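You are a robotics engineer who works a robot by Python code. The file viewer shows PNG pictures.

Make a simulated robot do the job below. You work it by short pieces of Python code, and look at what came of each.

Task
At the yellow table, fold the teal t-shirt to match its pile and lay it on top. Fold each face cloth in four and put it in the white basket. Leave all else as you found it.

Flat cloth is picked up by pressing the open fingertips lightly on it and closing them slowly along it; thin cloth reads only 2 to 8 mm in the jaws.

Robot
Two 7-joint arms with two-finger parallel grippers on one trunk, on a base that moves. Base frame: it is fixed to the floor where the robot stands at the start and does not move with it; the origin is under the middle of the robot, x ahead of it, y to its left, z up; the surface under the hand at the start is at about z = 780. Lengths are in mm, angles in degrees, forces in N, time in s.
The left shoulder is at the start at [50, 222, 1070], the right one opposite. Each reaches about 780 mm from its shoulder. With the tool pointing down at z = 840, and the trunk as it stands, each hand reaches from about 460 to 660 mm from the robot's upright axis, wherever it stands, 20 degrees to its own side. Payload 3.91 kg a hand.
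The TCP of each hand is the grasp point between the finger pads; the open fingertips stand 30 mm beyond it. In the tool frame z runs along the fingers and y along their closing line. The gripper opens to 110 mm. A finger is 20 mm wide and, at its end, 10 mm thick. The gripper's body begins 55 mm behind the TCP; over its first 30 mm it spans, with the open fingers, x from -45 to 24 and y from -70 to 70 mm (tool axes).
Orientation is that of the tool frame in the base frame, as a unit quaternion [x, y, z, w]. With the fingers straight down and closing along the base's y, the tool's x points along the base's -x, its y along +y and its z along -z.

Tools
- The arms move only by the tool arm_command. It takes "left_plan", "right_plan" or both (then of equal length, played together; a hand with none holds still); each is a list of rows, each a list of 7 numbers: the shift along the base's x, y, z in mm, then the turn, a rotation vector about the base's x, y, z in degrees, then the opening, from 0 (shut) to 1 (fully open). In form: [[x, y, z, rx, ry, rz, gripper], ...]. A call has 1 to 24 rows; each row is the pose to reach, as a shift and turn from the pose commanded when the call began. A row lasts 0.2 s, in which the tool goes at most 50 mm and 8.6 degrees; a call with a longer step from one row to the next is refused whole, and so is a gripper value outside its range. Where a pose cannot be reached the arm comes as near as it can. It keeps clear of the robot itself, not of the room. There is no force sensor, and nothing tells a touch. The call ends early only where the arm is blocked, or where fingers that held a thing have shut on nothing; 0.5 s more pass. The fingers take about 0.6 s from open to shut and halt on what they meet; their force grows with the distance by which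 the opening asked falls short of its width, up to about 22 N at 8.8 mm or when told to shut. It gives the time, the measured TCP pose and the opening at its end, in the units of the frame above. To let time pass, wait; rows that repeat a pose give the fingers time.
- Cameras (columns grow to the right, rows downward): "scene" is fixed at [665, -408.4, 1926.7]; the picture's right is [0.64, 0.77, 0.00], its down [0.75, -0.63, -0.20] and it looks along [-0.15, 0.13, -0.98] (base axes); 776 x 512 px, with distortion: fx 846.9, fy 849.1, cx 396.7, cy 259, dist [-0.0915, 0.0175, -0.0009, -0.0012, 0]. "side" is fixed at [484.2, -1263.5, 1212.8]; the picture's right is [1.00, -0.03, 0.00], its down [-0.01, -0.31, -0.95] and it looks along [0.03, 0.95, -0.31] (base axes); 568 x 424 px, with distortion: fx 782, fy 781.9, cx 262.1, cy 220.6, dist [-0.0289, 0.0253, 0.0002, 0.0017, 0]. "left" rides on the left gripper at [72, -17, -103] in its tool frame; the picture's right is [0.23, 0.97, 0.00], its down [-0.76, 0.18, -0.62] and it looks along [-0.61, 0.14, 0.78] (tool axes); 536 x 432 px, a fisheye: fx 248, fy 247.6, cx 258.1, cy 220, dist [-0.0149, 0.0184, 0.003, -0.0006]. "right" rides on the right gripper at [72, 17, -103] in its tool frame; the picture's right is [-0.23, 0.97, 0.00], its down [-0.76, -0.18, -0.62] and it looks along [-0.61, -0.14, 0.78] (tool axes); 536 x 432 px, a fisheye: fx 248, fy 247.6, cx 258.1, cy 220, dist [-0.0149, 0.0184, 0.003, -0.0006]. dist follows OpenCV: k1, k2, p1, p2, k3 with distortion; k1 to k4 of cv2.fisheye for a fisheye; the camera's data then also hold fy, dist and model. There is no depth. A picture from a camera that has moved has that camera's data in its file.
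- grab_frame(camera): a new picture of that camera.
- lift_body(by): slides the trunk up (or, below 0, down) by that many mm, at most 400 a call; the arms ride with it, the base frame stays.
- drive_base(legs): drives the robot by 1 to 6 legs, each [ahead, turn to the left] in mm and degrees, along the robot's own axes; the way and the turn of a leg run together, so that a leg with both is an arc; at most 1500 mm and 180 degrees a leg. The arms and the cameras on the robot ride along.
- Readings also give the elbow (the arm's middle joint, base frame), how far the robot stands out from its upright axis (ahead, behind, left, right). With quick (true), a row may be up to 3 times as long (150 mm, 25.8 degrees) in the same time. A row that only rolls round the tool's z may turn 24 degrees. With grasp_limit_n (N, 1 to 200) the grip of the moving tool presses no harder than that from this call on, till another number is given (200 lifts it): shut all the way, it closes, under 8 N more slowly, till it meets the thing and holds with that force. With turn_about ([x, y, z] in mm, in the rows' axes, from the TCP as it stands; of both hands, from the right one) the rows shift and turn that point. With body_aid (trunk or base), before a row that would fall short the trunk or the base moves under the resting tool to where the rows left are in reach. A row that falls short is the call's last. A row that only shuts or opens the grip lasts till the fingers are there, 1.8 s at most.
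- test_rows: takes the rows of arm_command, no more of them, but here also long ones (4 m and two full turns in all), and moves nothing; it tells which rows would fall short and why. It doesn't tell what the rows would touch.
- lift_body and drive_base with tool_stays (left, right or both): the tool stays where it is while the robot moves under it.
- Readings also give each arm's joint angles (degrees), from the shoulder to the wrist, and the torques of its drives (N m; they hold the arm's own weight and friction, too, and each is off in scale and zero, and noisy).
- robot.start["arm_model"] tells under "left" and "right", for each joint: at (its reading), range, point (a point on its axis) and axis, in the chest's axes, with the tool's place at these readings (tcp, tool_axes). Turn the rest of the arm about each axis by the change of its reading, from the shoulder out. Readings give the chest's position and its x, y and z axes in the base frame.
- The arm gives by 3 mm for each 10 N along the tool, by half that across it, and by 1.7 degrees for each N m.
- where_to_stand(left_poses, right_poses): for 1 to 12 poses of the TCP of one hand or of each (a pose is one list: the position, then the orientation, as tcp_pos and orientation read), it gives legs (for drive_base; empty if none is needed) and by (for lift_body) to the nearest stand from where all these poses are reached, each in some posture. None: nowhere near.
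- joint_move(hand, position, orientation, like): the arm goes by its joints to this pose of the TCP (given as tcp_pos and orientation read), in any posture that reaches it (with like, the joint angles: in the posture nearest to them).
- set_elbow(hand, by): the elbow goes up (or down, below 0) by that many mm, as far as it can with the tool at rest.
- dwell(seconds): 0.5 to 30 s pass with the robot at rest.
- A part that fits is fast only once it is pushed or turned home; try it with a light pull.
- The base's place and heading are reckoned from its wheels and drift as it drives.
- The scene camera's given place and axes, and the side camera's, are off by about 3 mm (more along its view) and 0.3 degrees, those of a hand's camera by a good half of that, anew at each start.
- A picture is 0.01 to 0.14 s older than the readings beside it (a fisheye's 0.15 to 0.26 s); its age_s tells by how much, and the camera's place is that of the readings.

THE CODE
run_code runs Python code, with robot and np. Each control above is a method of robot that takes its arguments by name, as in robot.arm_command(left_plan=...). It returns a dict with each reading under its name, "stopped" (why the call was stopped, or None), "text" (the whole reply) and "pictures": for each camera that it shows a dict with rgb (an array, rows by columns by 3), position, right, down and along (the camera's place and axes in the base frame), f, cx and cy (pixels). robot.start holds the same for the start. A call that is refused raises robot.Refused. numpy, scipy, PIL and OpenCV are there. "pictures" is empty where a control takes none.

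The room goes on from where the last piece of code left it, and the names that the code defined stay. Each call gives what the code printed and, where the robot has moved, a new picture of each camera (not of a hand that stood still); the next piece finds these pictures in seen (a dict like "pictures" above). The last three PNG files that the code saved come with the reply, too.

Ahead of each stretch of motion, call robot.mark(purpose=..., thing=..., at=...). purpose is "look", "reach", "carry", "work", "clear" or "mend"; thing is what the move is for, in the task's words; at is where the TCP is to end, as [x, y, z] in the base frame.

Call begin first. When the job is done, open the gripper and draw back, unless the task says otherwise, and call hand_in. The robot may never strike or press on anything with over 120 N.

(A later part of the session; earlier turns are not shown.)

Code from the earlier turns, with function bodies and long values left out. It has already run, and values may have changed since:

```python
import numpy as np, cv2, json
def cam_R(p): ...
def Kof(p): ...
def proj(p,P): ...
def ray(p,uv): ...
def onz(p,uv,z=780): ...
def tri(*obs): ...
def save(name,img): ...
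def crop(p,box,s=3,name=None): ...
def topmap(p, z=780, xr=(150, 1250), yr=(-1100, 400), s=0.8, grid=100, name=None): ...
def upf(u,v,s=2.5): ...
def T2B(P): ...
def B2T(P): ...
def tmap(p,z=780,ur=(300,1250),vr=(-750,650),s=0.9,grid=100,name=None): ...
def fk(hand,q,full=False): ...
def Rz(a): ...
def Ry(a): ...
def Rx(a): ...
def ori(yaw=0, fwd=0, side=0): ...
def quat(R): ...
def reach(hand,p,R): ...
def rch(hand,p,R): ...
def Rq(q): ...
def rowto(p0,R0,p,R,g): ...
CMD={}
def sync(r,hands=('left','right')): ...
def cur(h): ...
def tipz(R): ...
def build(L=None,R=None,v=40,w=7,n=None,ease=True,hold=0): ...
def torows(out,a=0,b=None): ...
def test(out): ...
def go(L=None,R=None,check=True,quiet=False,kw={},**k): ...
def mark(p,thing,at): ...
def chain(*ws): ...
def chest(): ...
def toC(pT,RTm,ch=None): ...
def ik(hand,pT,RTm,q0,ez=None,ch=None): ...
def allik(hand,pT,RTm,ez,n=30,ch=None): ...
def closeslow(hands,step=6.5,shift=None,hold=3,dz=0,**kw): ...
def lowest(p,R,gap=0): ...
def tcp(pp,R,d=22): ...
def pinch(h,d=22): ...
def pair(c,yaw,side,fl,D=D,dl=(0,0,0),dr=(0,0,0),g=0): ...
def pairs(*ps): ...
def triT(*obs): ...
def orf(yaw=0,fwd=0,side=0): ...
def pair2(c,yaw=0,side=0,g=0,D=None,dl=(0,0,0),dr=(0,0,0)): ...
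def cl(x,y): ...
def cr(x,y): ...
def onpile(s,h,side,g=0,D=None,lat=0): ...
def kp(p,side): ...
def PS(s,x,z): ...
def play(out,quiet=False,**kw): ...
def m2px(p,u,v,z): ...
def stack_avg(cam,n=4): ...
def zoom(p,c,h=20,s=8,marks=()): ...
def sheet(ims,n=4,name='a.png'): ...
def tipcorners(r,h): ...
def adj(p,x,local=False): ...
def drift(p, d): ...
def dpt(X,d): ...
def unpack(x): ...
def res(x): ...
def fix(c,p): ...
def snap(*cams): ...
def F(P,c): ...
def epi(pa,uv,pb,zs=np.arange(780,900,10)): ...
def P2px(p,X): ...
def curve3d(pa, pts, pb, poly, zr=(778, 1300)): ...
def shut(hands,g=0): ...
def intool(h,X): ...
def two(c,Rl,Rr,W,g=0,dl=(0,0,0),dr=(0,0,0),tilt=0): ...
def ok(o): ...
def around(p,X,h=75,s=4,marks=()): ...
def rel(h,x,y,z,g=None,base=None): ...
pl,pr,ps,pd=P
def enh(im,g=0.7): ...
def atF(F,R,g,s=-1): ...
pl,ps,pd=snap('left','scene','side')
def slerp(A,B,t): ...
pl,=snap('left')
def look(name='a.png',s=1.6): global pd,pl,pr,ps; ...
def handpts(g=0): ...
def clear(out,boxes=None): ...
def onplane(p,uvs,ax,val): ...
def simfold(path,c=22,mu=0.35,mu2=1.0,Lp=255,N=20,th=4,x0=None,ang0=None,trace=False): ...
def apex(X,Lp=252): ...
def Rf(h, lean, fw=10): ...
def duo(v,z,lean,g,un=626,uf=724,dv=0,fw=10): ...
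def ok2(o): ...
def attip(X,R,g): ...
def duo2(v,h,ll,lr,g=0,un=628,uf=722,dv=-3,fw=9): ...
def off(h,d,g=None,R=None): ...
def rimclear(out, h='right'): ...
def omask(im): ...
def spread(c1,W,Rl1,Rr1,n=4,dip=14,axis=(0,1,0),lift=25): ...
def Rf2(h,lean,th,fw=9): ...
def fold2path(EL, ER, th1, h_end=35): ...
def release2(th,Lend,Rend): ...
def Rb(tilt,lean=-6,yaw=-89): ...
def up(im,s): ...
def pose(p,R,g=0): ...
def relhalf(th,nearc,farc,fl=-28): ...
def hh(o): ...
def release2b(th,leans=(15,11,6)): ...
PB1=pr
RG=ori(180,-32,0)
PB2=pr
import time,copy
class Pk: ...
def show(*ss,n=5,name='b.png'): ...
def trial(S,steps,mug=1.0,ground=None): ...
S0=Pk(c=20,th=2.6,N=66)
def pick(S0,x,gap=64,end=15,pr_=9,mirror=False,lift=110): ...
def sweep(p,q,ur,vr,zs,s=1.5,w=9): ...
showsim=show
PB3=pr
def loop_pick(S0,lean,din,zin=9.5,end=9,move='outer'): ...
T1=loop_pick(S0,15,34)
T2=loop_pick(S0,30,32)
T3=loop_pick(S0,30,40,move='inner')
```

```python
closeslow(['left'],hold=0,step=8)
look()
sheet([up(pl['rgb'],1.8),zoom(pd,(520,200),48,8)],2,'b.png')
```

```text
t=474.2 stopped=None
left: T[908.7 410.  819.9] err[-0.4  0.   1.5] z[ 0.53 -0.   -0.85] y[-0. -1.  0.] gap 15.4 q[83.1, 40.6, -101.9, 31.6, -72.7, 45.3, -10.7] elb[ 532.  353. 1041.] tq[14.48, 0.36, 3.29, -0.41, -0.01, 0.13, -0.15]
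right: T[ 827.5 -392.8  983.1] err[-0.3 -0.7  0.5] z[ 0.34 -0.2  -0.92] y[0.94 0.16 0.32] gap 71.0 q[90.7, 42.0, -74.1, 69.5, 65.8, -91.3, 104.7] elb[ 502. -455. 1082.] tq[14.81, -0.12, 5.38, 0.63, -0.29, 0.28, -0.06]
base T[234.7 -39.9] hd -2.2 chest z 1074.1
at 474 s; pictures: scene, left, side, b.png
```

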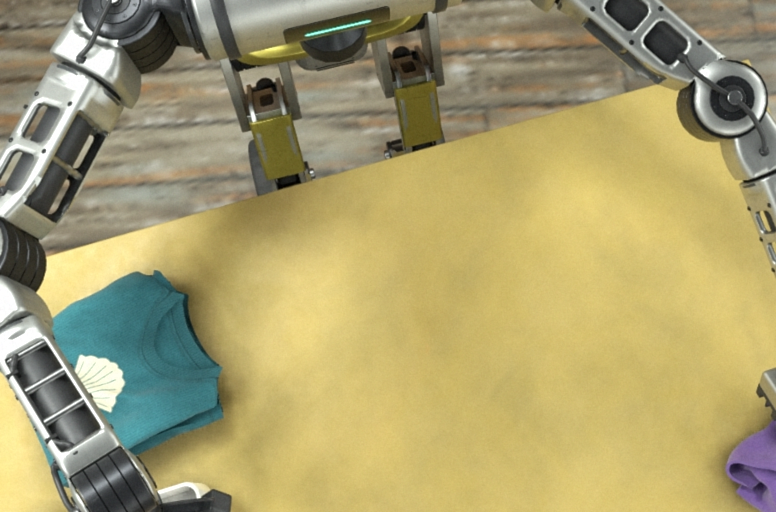

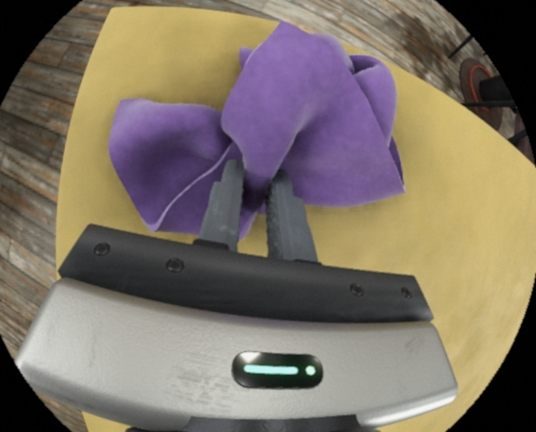

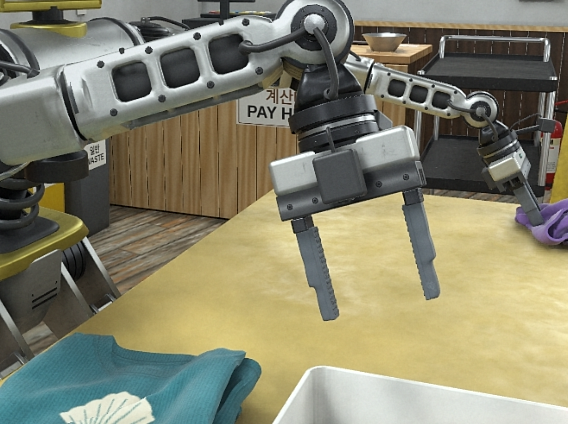

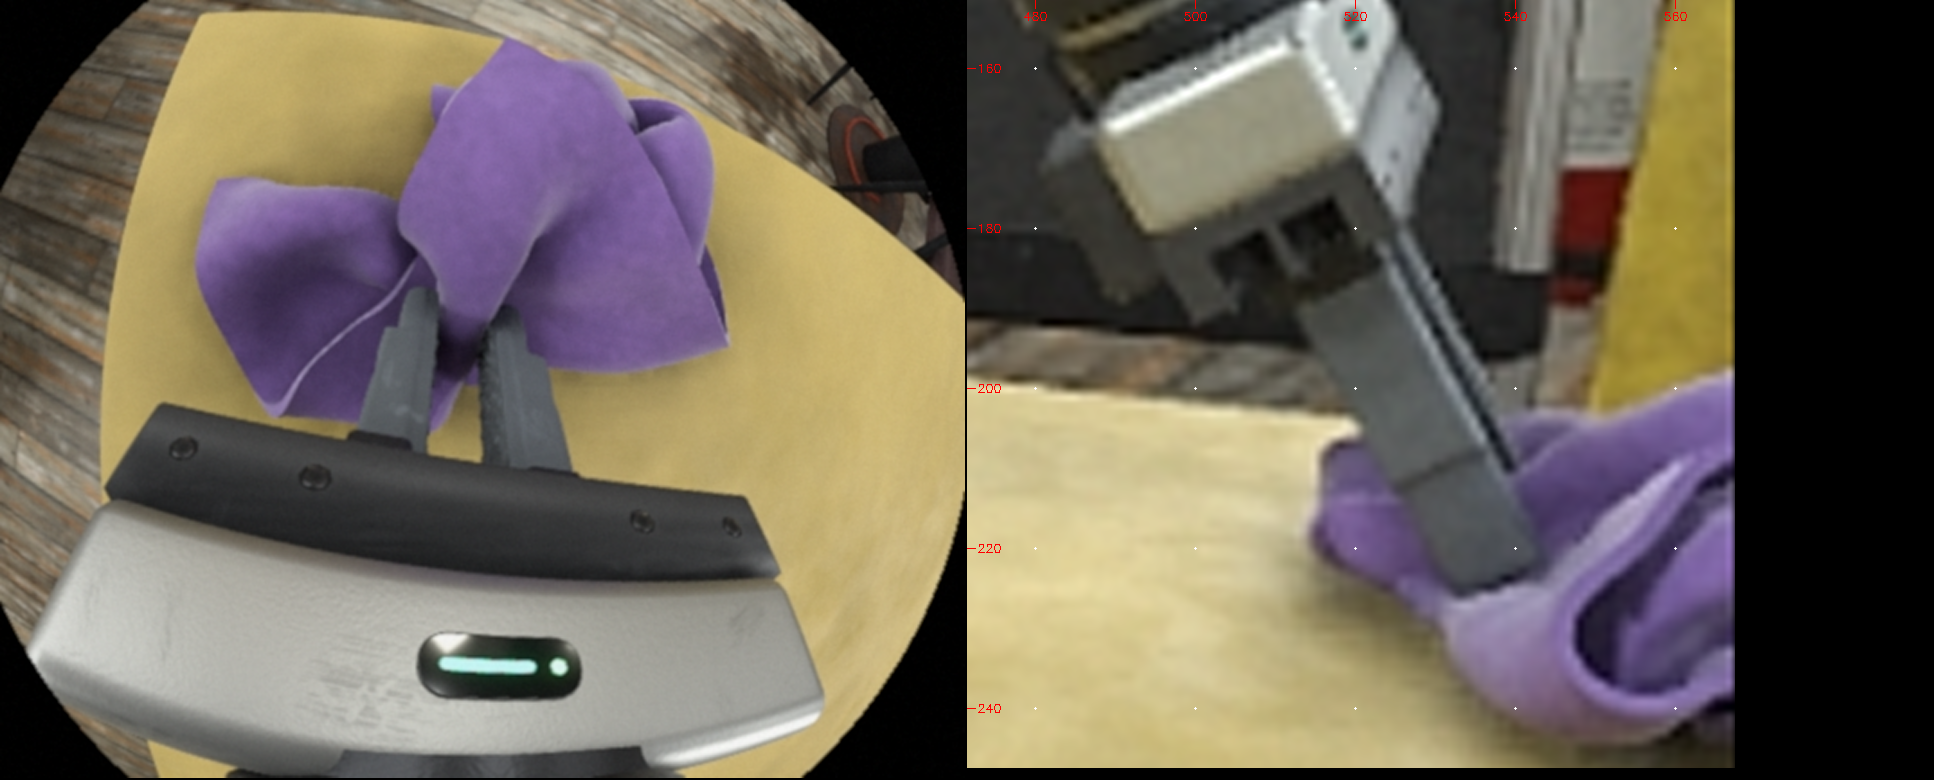

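```python
sheet([zoom(enhp,c,h,s) for enhp,c,h,s in ((PB3,(240,165),32,14),(PB2,(170,120),32,14),(PB1,(120,120),45,10))],2,'b.png')
```

```text
at 474 s; pictures: b.png
```

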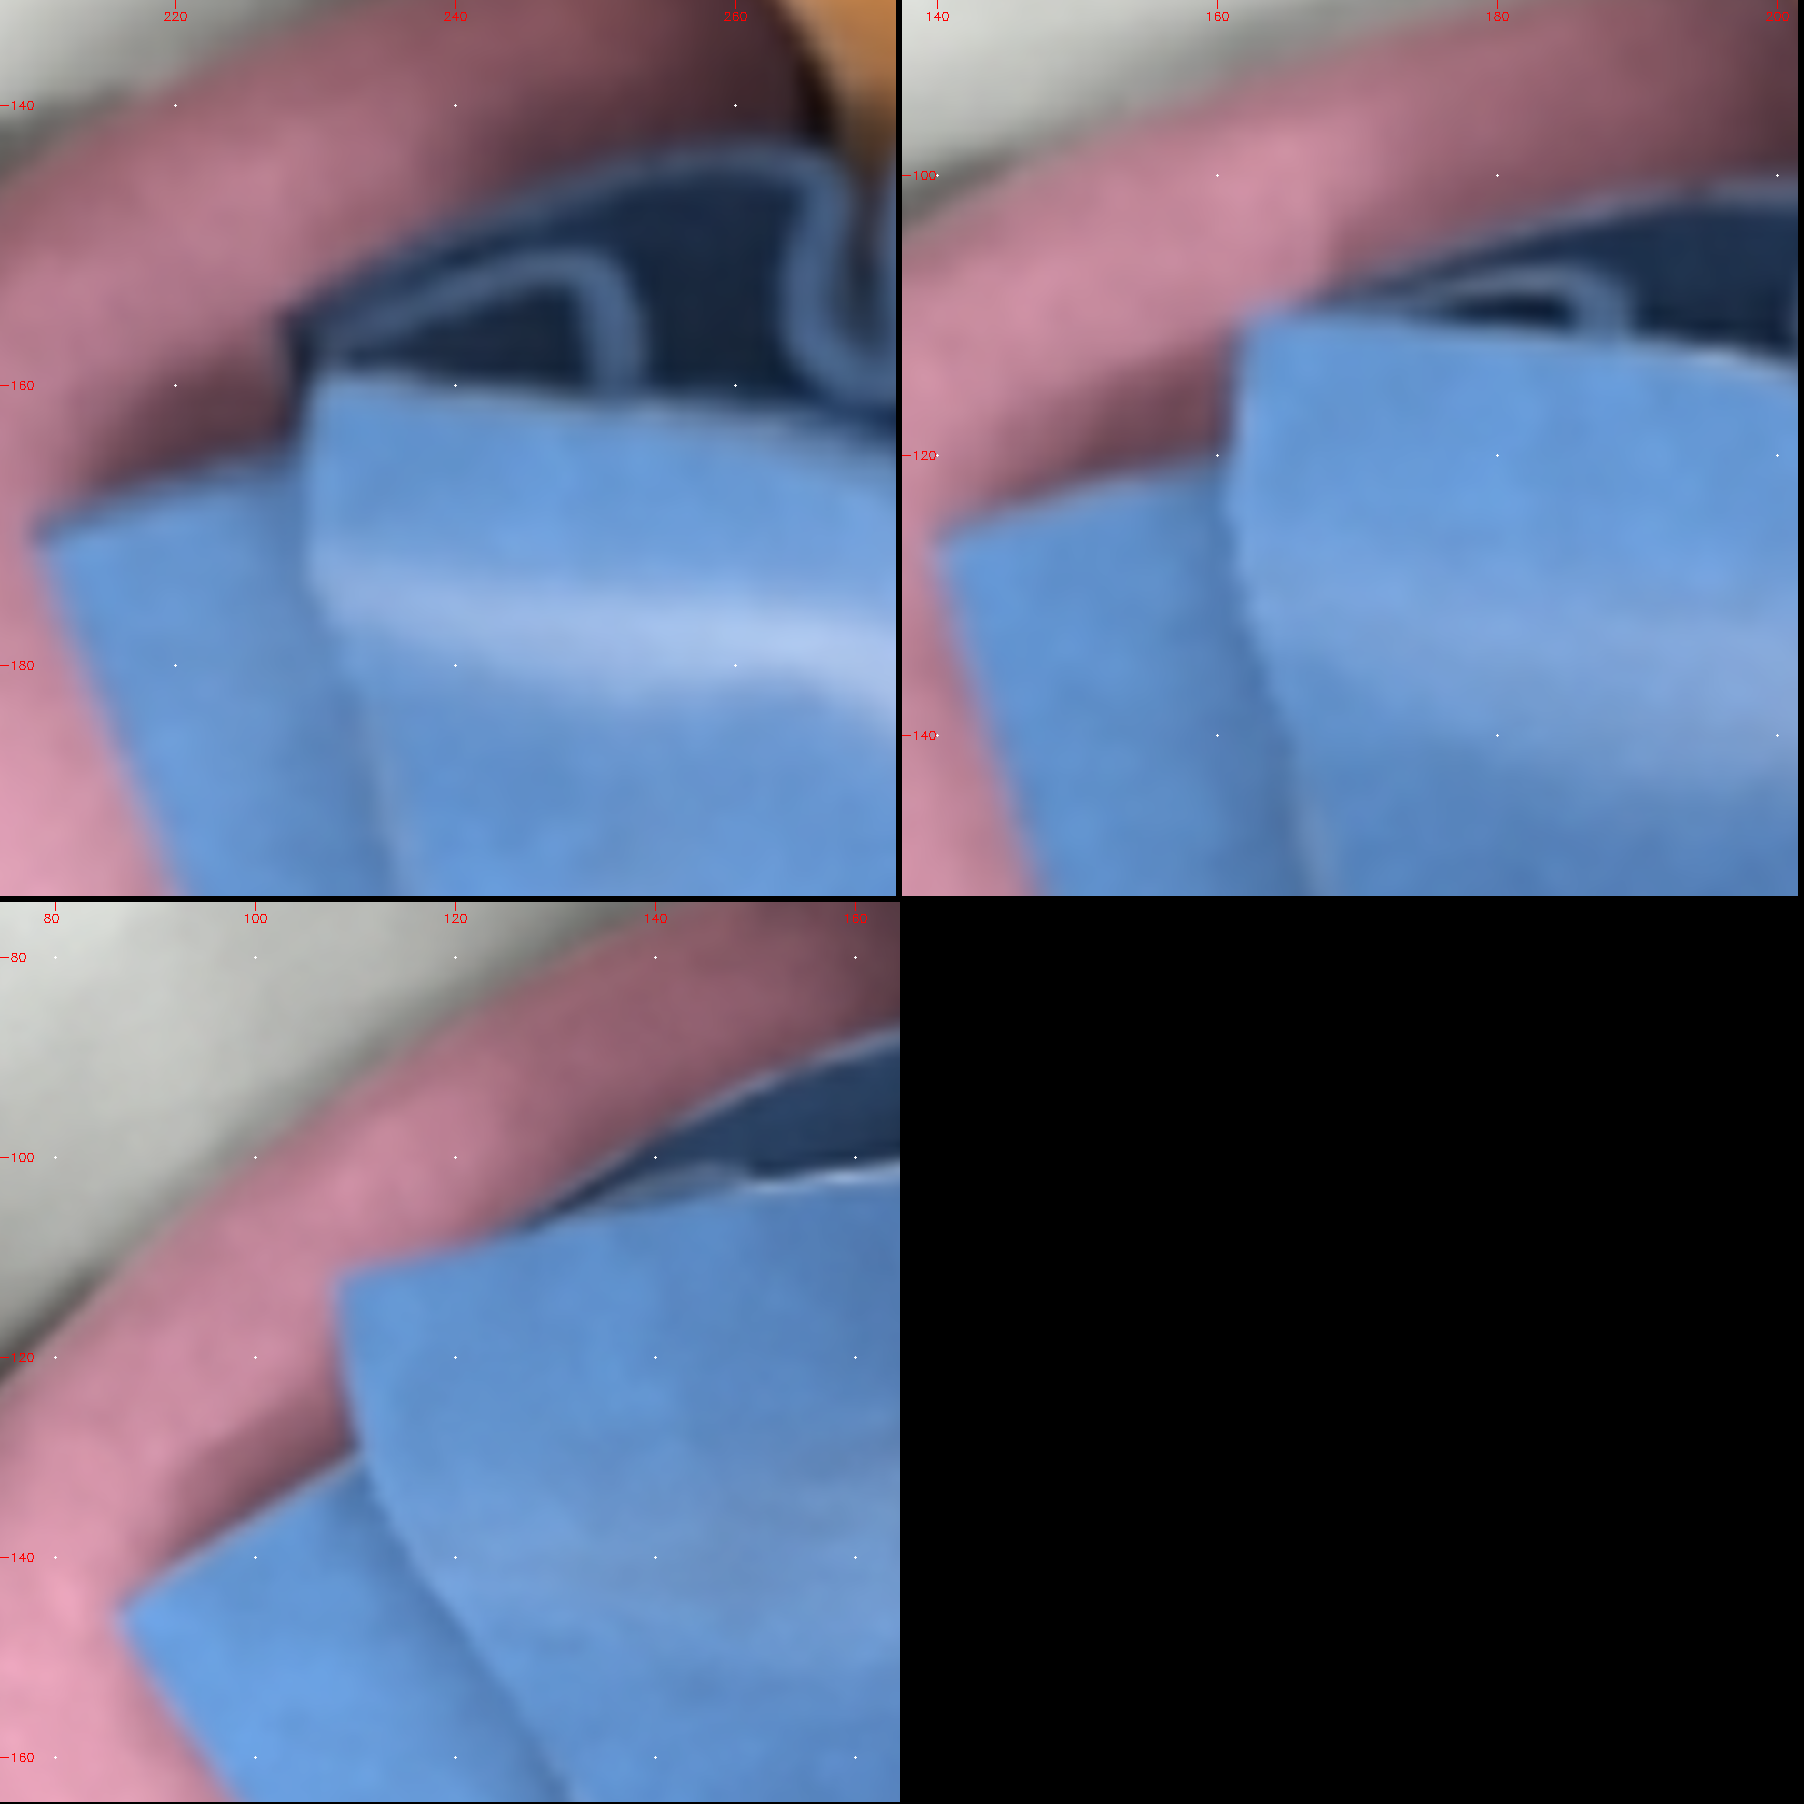

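```python
e3=[(230,159.3),(240,160.5),(250,161.5),(260,162.3),(270,165),(280,169),(289,170.5)]
e1=[(108,112),(120,109.3),(130,106.5),(140,104.8),(150,103.3),(160,101.7),(170,101),(180,101),(190,101),(200,100),(215,96)]
print(curve3d(PB3,e3,PB1,e1))
print('L2 edge',curve3d(PB3,[(210,170.5),(220,167.3),(228,165.3)],PB1,[(86,145.5),(100,136),(110,129.5),(120,123)]))
print('L4 edge',curve3d(PB3,[(240,149.5),(250,145.5),(258,143.8)],PB1,[(120,110),(128,106),(140,98),(150,92.5),(163,87.5),(170,86.5)]))
RC=ori(0,24,0)
Rs=[attip((852,-440,930),slerp(cur('right')[1],RC,.6),50),attip((856,-478,872),RC,36),attip((866,-478,822),RC,36)]
o=build(None,Rs,v=30,w=7); print(ok2(o),rimclear(o),clear(o))
```

```text
[[ 8.484e+02 -4.705e+02  8.284e+02  3.100e+00]
 [ 8.585e+02 -4.712e+02  8.355e+02  2.000e-01]
 [ 8.689e+02 -4.724e+02  8.412e+02  1.000e-01]
 [ 8.800e+02 -4.751e+02  8.443e+02  1.000e-01]
 [ 8.894e+02 -4.770e+02  8.520e+02  2.000e-01]
 [ 8.982e+02 -4.796e+02  8.609e+02  0.000e+00]
 [ 9.073e+02 -4.811e+02  8.660e+02  1.000e-01]]
L2 edge [[ 8.233e+02 -4.879e+02  8.151e+02  2.300e+00]
 [ 8.362e+02 -4.855e+02  8.179e+02  3.000e-01]
 [ 8.462e+02 -4.842e+02  8.205e+02  1.000e-01]]
L4 edge [[ 8.676e+02 -4.755e+02  8.065e+02  2.000e-01]
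 [ 8.813e+02 -4.732e+02  8.069e+02  2.000e-01]
 [ 8.914e+02 -4.720e+02  8.095e+02  2.000e-01]]
(True, '16 rows: every row is in reach') 35 {'right': {'tipz': 818, 'bodyz': 890, 'pile': 36, 'basket': 0}}
at 474 s; pictures: scene, side
```

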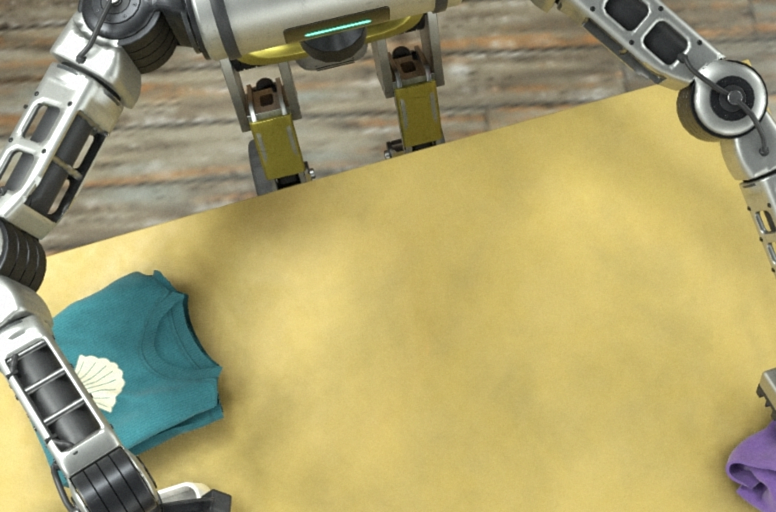

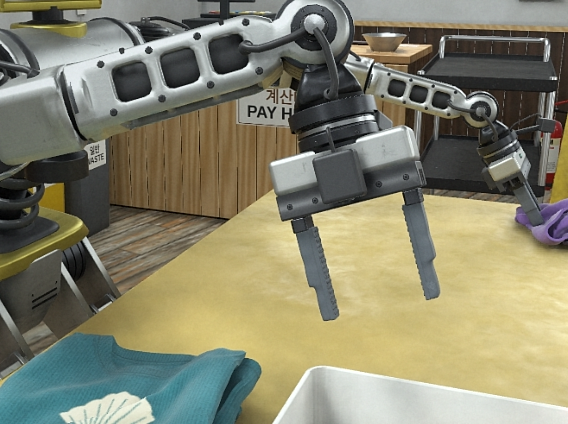

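```python
RG2=ori(180,-22,0)
Ls=[attip((905,407,808),RG,0),attip((780,378,808),ori(180,-27,0),0),attip((648,345,800),RG2,0)]
o=build(Ls,None,v=34,w=5); print(ok2(o),clear(o))
mark('carry','purple face cloth',tuple(Ls[-1][0]))
go(Ls,None,v=34,w=5,quiet=True)
Ls=[attip((647,345,803),RG2,50),attip((625,345,850),RG2,50),attip((620,335,905),RG2,46)]
mark('clear','purple face cloth',tuple(Ls[-1][0]))
go(Ls,None,v=24,w=5)
look()
sheet([up(pl['rgb'],1.8),zoom(ps,(670,290),96,5),zoom(pd,(400,220),60,7)],2,'b.png')
```

```text
(True, '10 rows: every row is in reach') {'left': {'tipz': 796, 'bodyz': 853, 'pile': 560, 'basket': 632}}
10 rows: every row is in reach
7 rows: every row is in reach
t=478.6 stopped=None
left: T[608.7 335.3 932.9] err[-0.1  0.3  0.1] z[ 0.38  0.   -0.92] y[-0. -1. -0.] gap 46.4 q[111.6, 95.8, -101.9, 127.9, -98.5, 80.5, 34.5] elb[ 291.  481. 1063.] tq[5.13, -4.28, 6.11, 0.16, -0.27, 0.02, -0.14]
right: T[ 827.8 -392.6  982.9] err[ 0.1 -0.5  0.3] z[ 0.34 -0.2  -0.92] y[0.94 0.16 0.32] gap 71.0 q[91.1, 41.8, -74.0, 69.2, 65.9, -91.7, 104.5] elb[ 502. -455. 1080.] tq[14.68, 0.17, 5.36, 0.67, -0.28, 0.33, -0.07]
base T[234.7 -39.9] hd -2.2 chest z 1070.5
at 479 s; pictures: scene, left, side, b.png
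```

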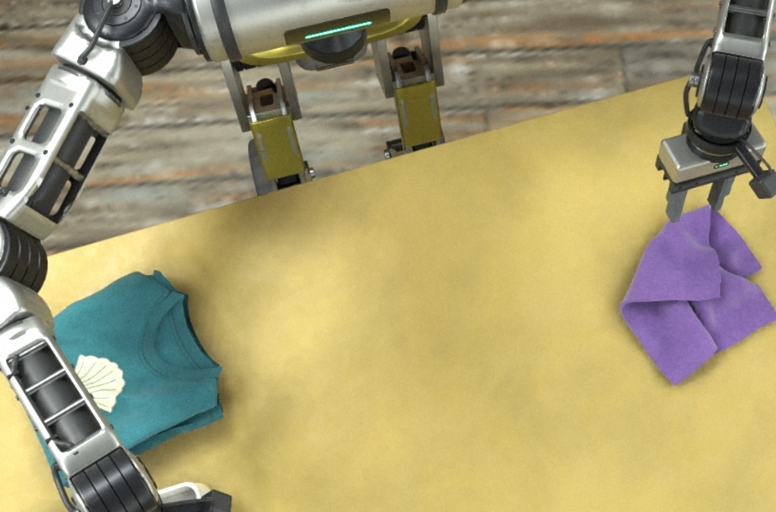

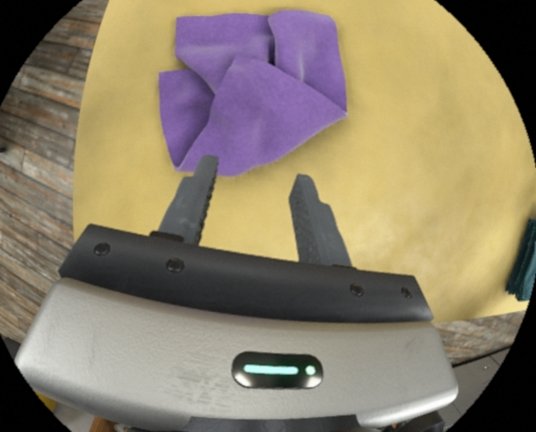

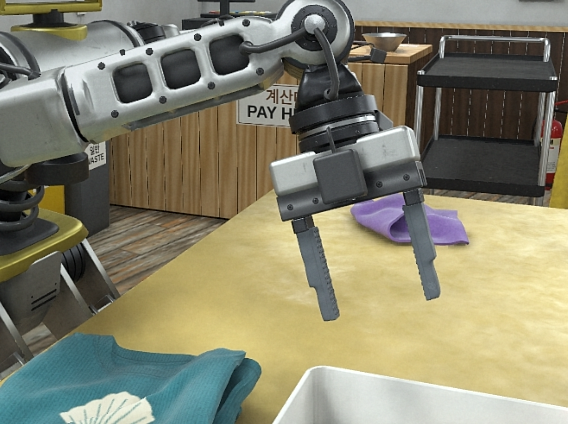

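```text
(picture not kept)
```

```python
PU4,PS4=pl,ps
RC=Rx(-22)@Ry(-22)@ori(-12,0,0); print(RC.round(2))
cen=np.array([866,-482.5,825.]); G0=26
tipsG=cen+RC[:,1]*(G0-3)/2
Rs=[attip((848,-428,925),slerp(cur('right')[1],RC,.6),44),attip(tipsG-34*RC[:,2],RC,G0)]
o=build(None,Rs+[attip(tipsG,RC,G0),attip(cen,RC,3)],v=30,w=7); print(ok2(o),rimclear(o),clear(o))
o=build(None,Rs,v=30,w=7); print(ok2(o),rimclear(o),clear(o))
```

```text
[[-0.91  0.19  0.37]
 [ 0.06  0.94 -0.35]
 [-0.42 -0.29 -0.86]]
(True, '16 rows: every row is in reach') 14 {'right': {'tipz': 811, 'bodyz': 864, 'pile': 20, 'basket': 0}}
(True, '13 rows: every row is in reach') 23 {'right': {'tipz': 840, 'bodyz': 893, 'pile': 48, 'basket': 0}}
at 479 s; pictures: scene, side
```

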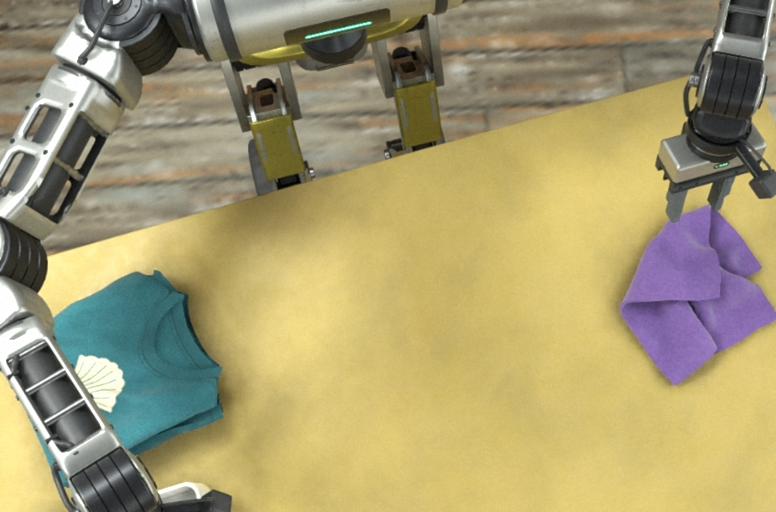

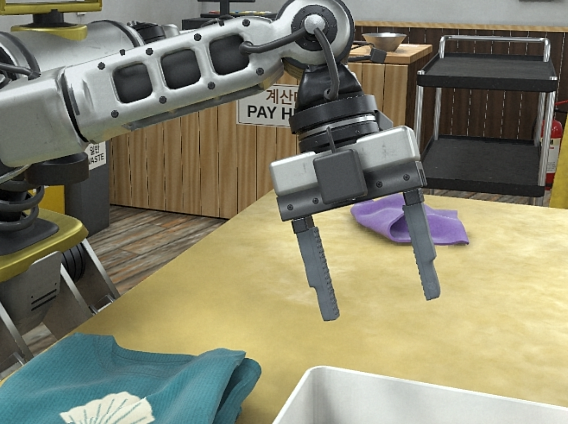

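```python
mark('mend','blue face cloth',tuple(Rs[-1][0]))
go(None,Rs,v=30,w=7)
look(); PB4=pr
mk=P2px(pr,np.array([[849,-470.5,828],[858.5,-471.2,835.5],[869,-472.4,841],[880,-475,844.3],[836,-485.5,818],[846,-484,820.5],[867.6,-475.5,806.5]]))
sheet([up(pr['rgb'],1.8),zoom(pr,(250,170),60,8,mk)],2,'b.png')
```

```text
13 rows: every row is in reach
t=481.9 stopped=None
left: T[608.2 335.3 932.6] err[-0.5  0.3 -0.2] z[ 0.38  0.   -0.92] y[-0. -1. -0.] gap 46.4 q[111.3, 96.0, -102.2, 128.1, -98.9, 80.0, 34.6] elb[ 291.  480. 1065.] tq[5.28, -4.48, 6.32, -0.1, -0.23, 0.01, -0.15]
right: T[ 843.8 -449.7  876.5] err[-0.4 -0.2 -0.1] z[ 0.37 -0.35 -0.86] y[ 0.19  0.94 -0.3 ] gap 24.9 q[84.3, 43.8, -86.6, 65.4, 58.5, -74.5, 31.5] elb[ 495. -461. 1052.] tq[15.24, 0.97, 5.53, 0.52, -0.37, 0.17, -0.09]
base T[234.7 -39.9] hd -2.2 chest z 1073.1
at 482 s; pictures: scene, right, side, b.png
```

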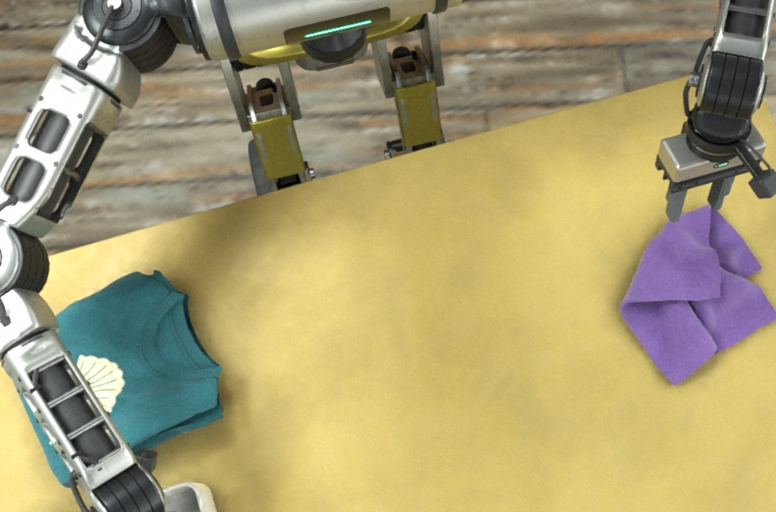

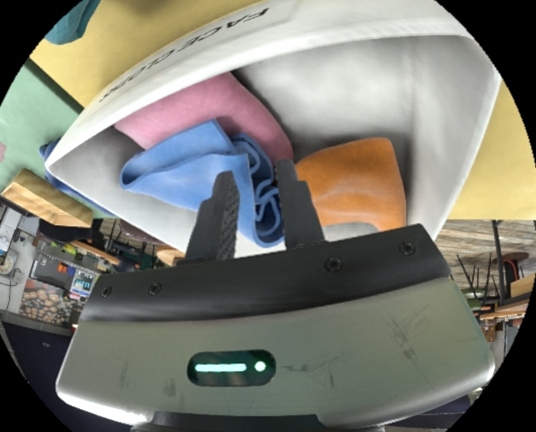

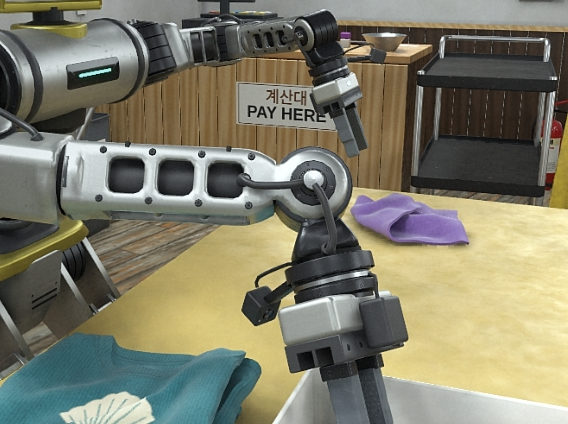

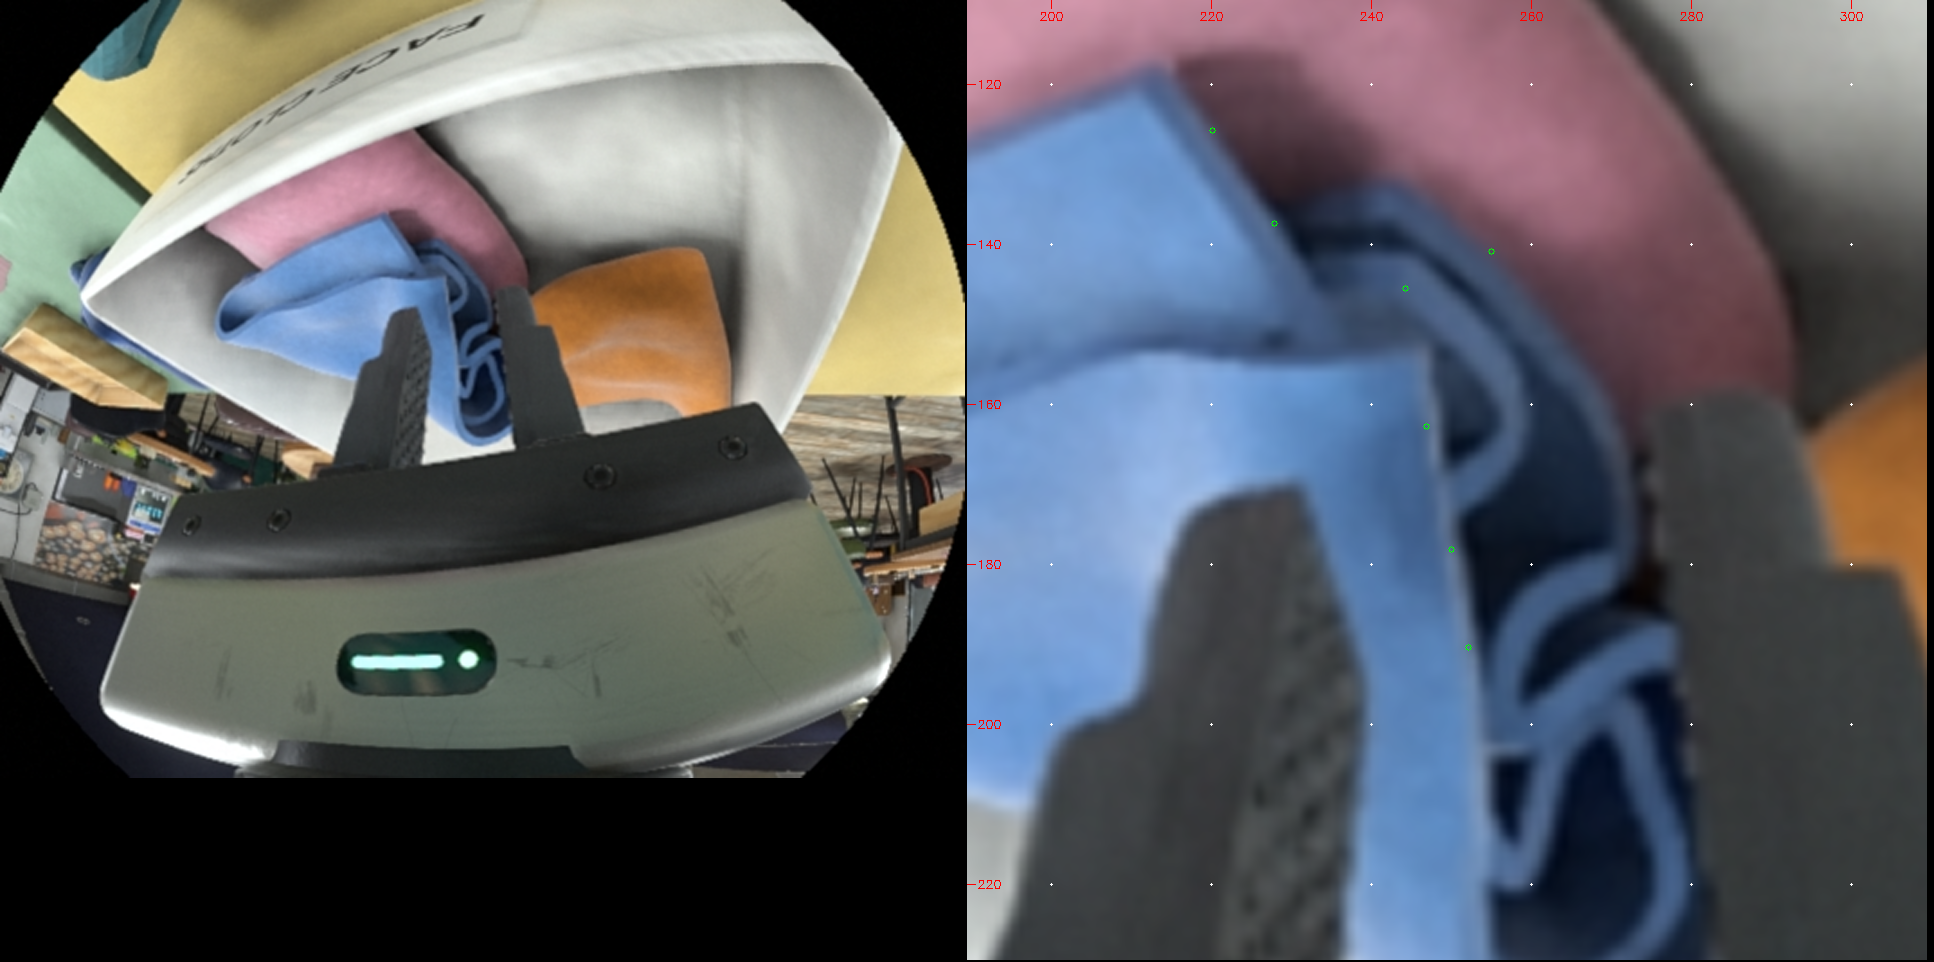

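```python
for nm,ob in [('L1',[(PB4,(247,153)),(PB1,(108,112)),(PB2,(161.5,110.3)),(PB3,(229.7,159.2))]),('L2',[(PB4,(213,119)),(PB1,(86,145.5)),(PB2,(140,126.5)),(PB3,(210,170.5))]),('L4',[(PB4,(243,133)),(PB3,(227.5,155.5))]),('L3',[(PB4,(244,142)),(PB3,(231,157.5))]),('L3 foot',[(PB4,(257.5,160)),(PB3,(250,151.5)),(PB2,(187,107.7))])]:
    X,e=triT(*ob); print(nm,X,e,((X-cen)@RC).round(1))
E=curve3d(PB1,[(120,109.3),(130,106.5),(140,104.8),(150,103.3)],PB4,[(247,153),(249,168),(251,180),(253,195),(254,210),(255,230)]); print(E); print(((E[:,:3]-cen)@RC).round(1))
E=curve3d(PB1,[(109,120),(110.5,129),(114,137),(120,146),(128,160),(136,175)],PB4,[(247,153),(232,154.5),(222,154),(212,153),(200,155),(190,158),(170,166),(150,175),(135,182)]); print(E); print(((E[:,:3]-cen)@RC).round(1))
E=curve3d(PB1,[(100,136),(110,129.5)],PB4,[(213,119),(222,131),(230,143),(236,152)]); print(E); print(((E[:,:3]-cen)@RC).round(1))
```

```text
L1 [ 849.3 -468.9  832.9] [[-2.1, -1.8], [-1.5, 0.1], [0.1, -1.8], [2.0, 0.8]] [ 12.6   7.2 -17.8]
L2 [ 825.1 -485.7  820.3] [[-2.2, -1.7], [-0.6, -0.2], [-0.6, -1.5], [2.0, 0.5]] [ 38.9  -9.5 -10.2]
L4 [ 848.7 -473.9  815.4] [[0.8, -0.5], [0.1, 0.5]] [20.2  7.5 -1.2]
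L3 [ 851.2 -472.9  822.3] [[0.3, -0.2], [0.0, 0.2]] [15.1  6.9 -6.6]
L3 foot [ 879.7 -477.1  815.6] [[-0.5, -0.4], [1.4, 0.1], [-1.2, -0.5]] [-8.2 10.5 11.3]
[[ 8.589e+02 -4.716e+02  8.315e+02  1.000e-01]
 [ 8.655e+02 -4.720e+02  8.373e+02  2.000e-01]
 [ 8.720e+02 -4.734e+02  8.399e+02  2.000e-01]
 [ 8.785e+02 -4.749e+02  8.423e+02  2.000e-01]]
[[  4.3   6.9 -12. ]
 [ -4.1   6.1 -14.4]
 [-11.2   5.3 -13.7]
 [-18.1   4.4 -12.8]]
[[ 8.488e+02 -4.746e+02  8.350e+02  1.000e-01]
 [ 8.474e+02 -4.809e+02  8.351e+02  2.000e-01]
 [ 8.474e+02 -4.878e+02  8.335e+02  2.000e-01]
 [ 8.488e+02 -4.968e+02  8.307e+02  2.000e-01]
 [ 8.500e+02 -5.101e+02  8.297e+02  1.000e-01]
 [ 8.506e+02 -5.237e+02  8.313e+02  2.000e-01]]
[[ 11.9   1.1 -17.8]
 [ 12.7  -5.1 -16.2]
 [ 13.  -11.  -12.4]
 [ 12.4 -18.4  -6.4]
 [ 11.  -30.3  -0.4]
 [  9.  -43.4   3.1]]
[[ 8.382e+02 -4.848e+02  8.207e+02  2.000e-01]
 [ 8.471e+02 -4.836e+02  8.224e+02  1.000e-01]]
[[26.9 -6.2 -5.9]
 [18.2 -3.9 -4.5]]
at 482 s; pictures: none, as the robot has not moved
```

```python
cen2=cen+RC@np.array([-2,-11.5,-0.5]); G0=31
tipsG=cen2+RC[:,1]*(G0-3)/2
Rs=[attip(tipsG-16*RC[:,2],RC,G0),attip(tipsG,RC,G0)]
o=build(None,Rs+[attip(cen2,RC,3)],v=10,w=7); print(ok2(o),rimclear(o),clear(o))
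mark('mend','blue face cloth',tuple(Rs[-1][0]))
go(None,Rs,v=10,w=7)
look()
sheet([up(pr['rgb'],1.8),zoom(pr,(250,170),60,8)],2,'b.png')
```

```text
(True, '7 rows: every row is in reach') 18 {'right': {'tipz': 815, 'bodyz': 868, 'pile': 23, 'basket': 0}}
6 rows: every row is in reach
t=483.5 stopped=None
left: T[608.2 335.3 932.6] err[-0.5  0.3 -0.2] z[ 0.38  0.   -0.92] y[-0. -1. -0.] gap 46.4 q[111.3, 96.0, -102.2, 128.1, -98.9, 80.0, 34.6] elb[ 291.  480. 1065.] tq[5.22, -4.37, 6.17, -0.21, -0.21, 0.03, -0.15]
right: T[ 856.9 -469.6  851.7] err[0.1 0.  0.4] z[ 0.37 -0.35 -0.86] y[ 0.19  0.94 -0.29] gap 31.9 q[81.7, 41.3, -86.1, 56.8, 58.7, -69.4, 27.1] elb[ 503. -451. 1040.] tq[14.86, 1.12, 4.84, 0.61, -0.46, 0.17, -0.03]
base T[234.7 -39.9] hd -2.2 chest z 1073.1
at 484 s; pictures: scene, right, side, b.png
```

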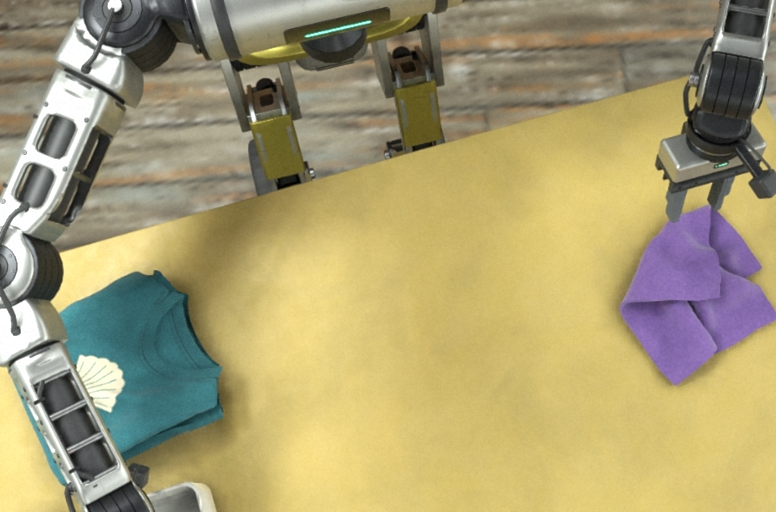

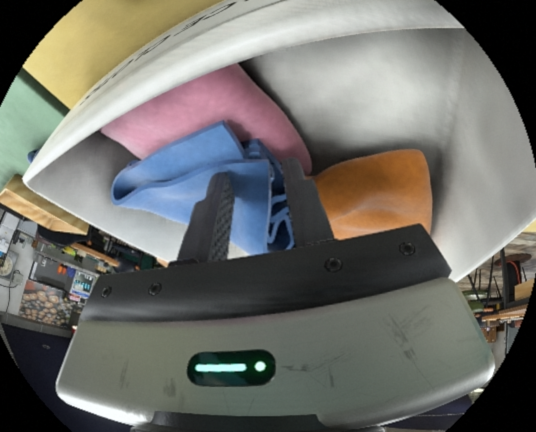

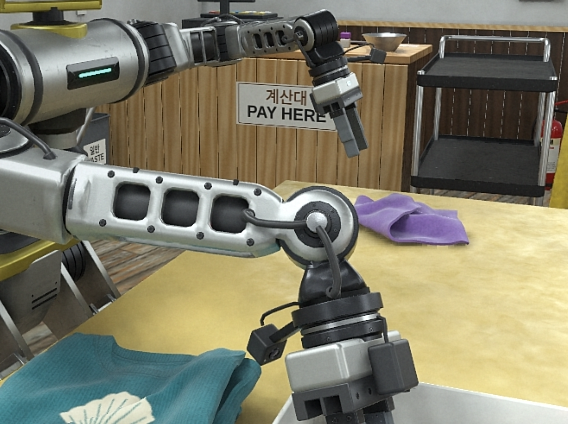

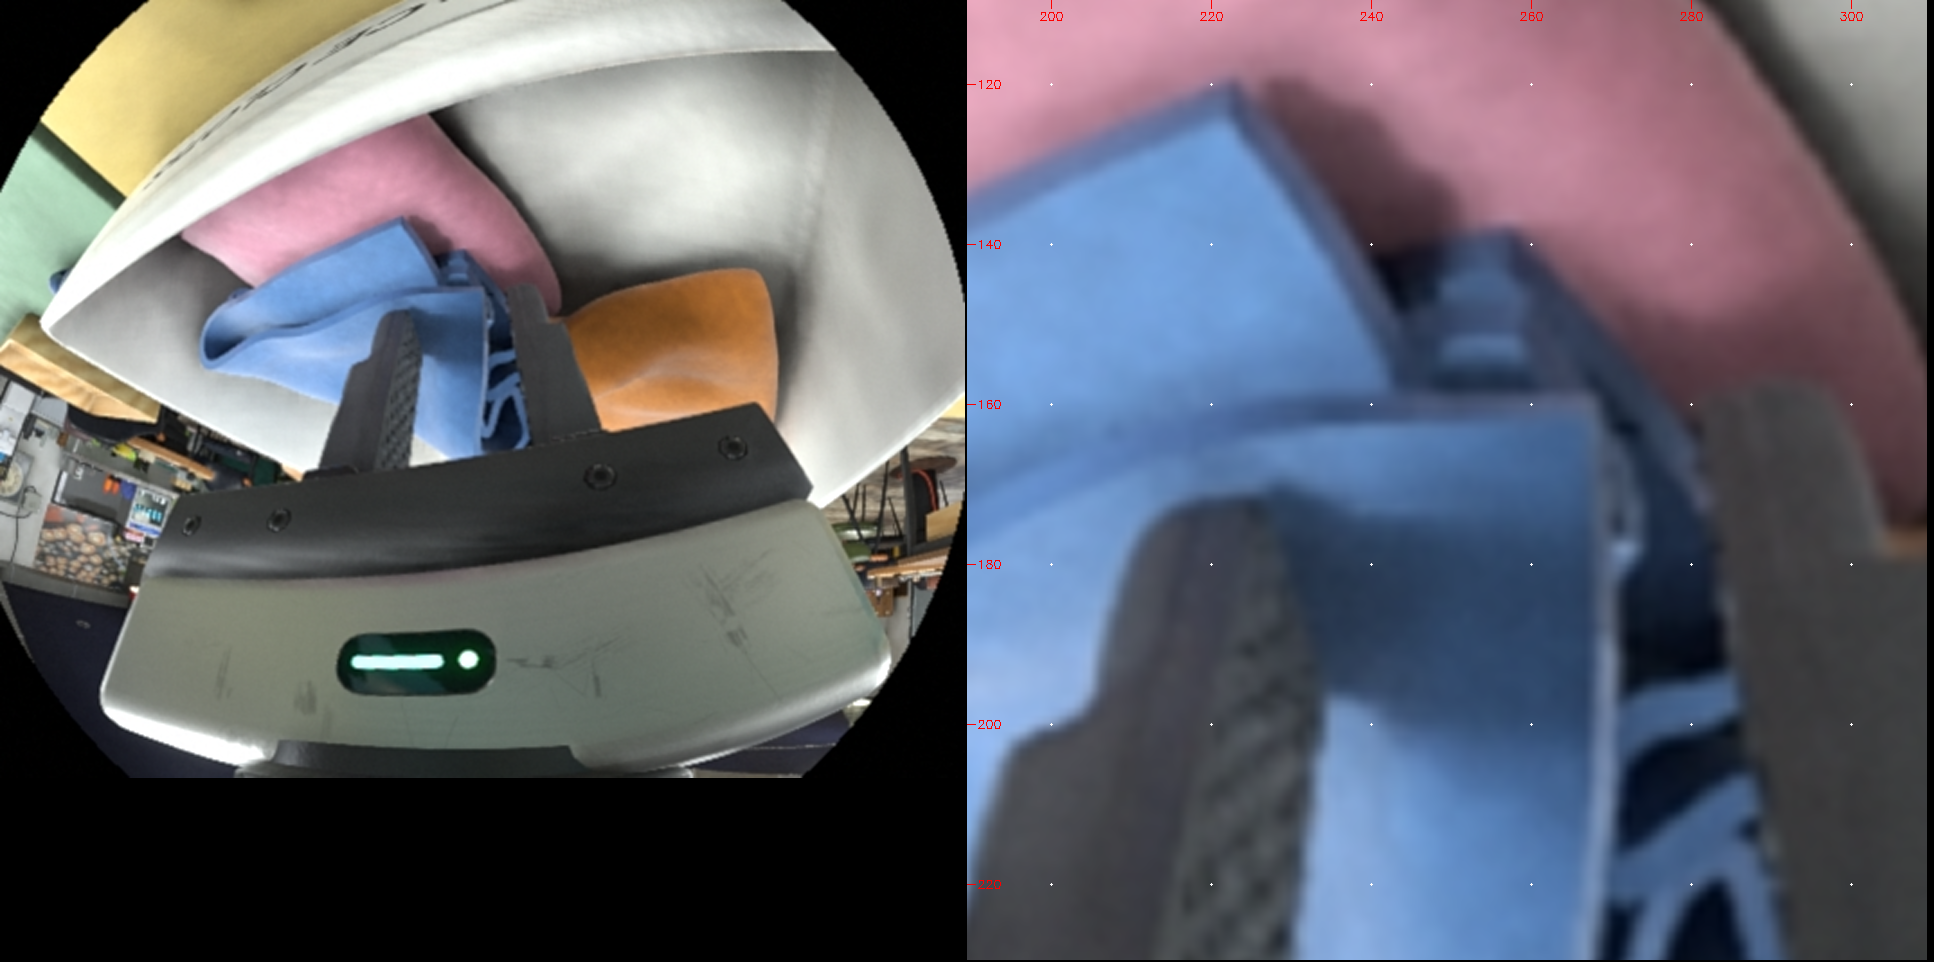

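```python
closeslow(['right'],step=6,shift={'right':-RC[:,1]*(G0-3)/2},hold=1)
look()
sheet([up(pr['rgb'],1.8),zoom(pr,(250,170),60,8)],2,'b.png')
```

```text
t=484.8 stopped=None
left: T[608.2 335.4 932.7] err[-0.6  0.4 -0.1] z[ 0.38  0.   -0.92] y[-0. -1. -0.] gap 46.4 q[111.4, 95.9, -102.0, 128.0, -98.7, 80.3, 34.5] elb[ 291.  480. 1064.] tq[5.21, -4.71, 6.17, -0.06, -0.28, 0.02, -0.15]
right: T[ 854.1 -482.8  856.1] err[-0.1 -0.   0.7] z[ 0.37 -0.35 -0.86] y[ 0.19  0.94 -0.29] gap 10.4 q[83.4, 42.7, -88.4, 56.6, 60.9, -68.5, 25.8] elb[ 499. -457. 1046.] tq[14.6, 0.43, 4.97, -0.12, -0.31, 0.35, -0.13]
base T[234.7 -39.9] hd -2.2 chest z 1071.6
at 485 s; pictures: scene, right, side, b.png
```

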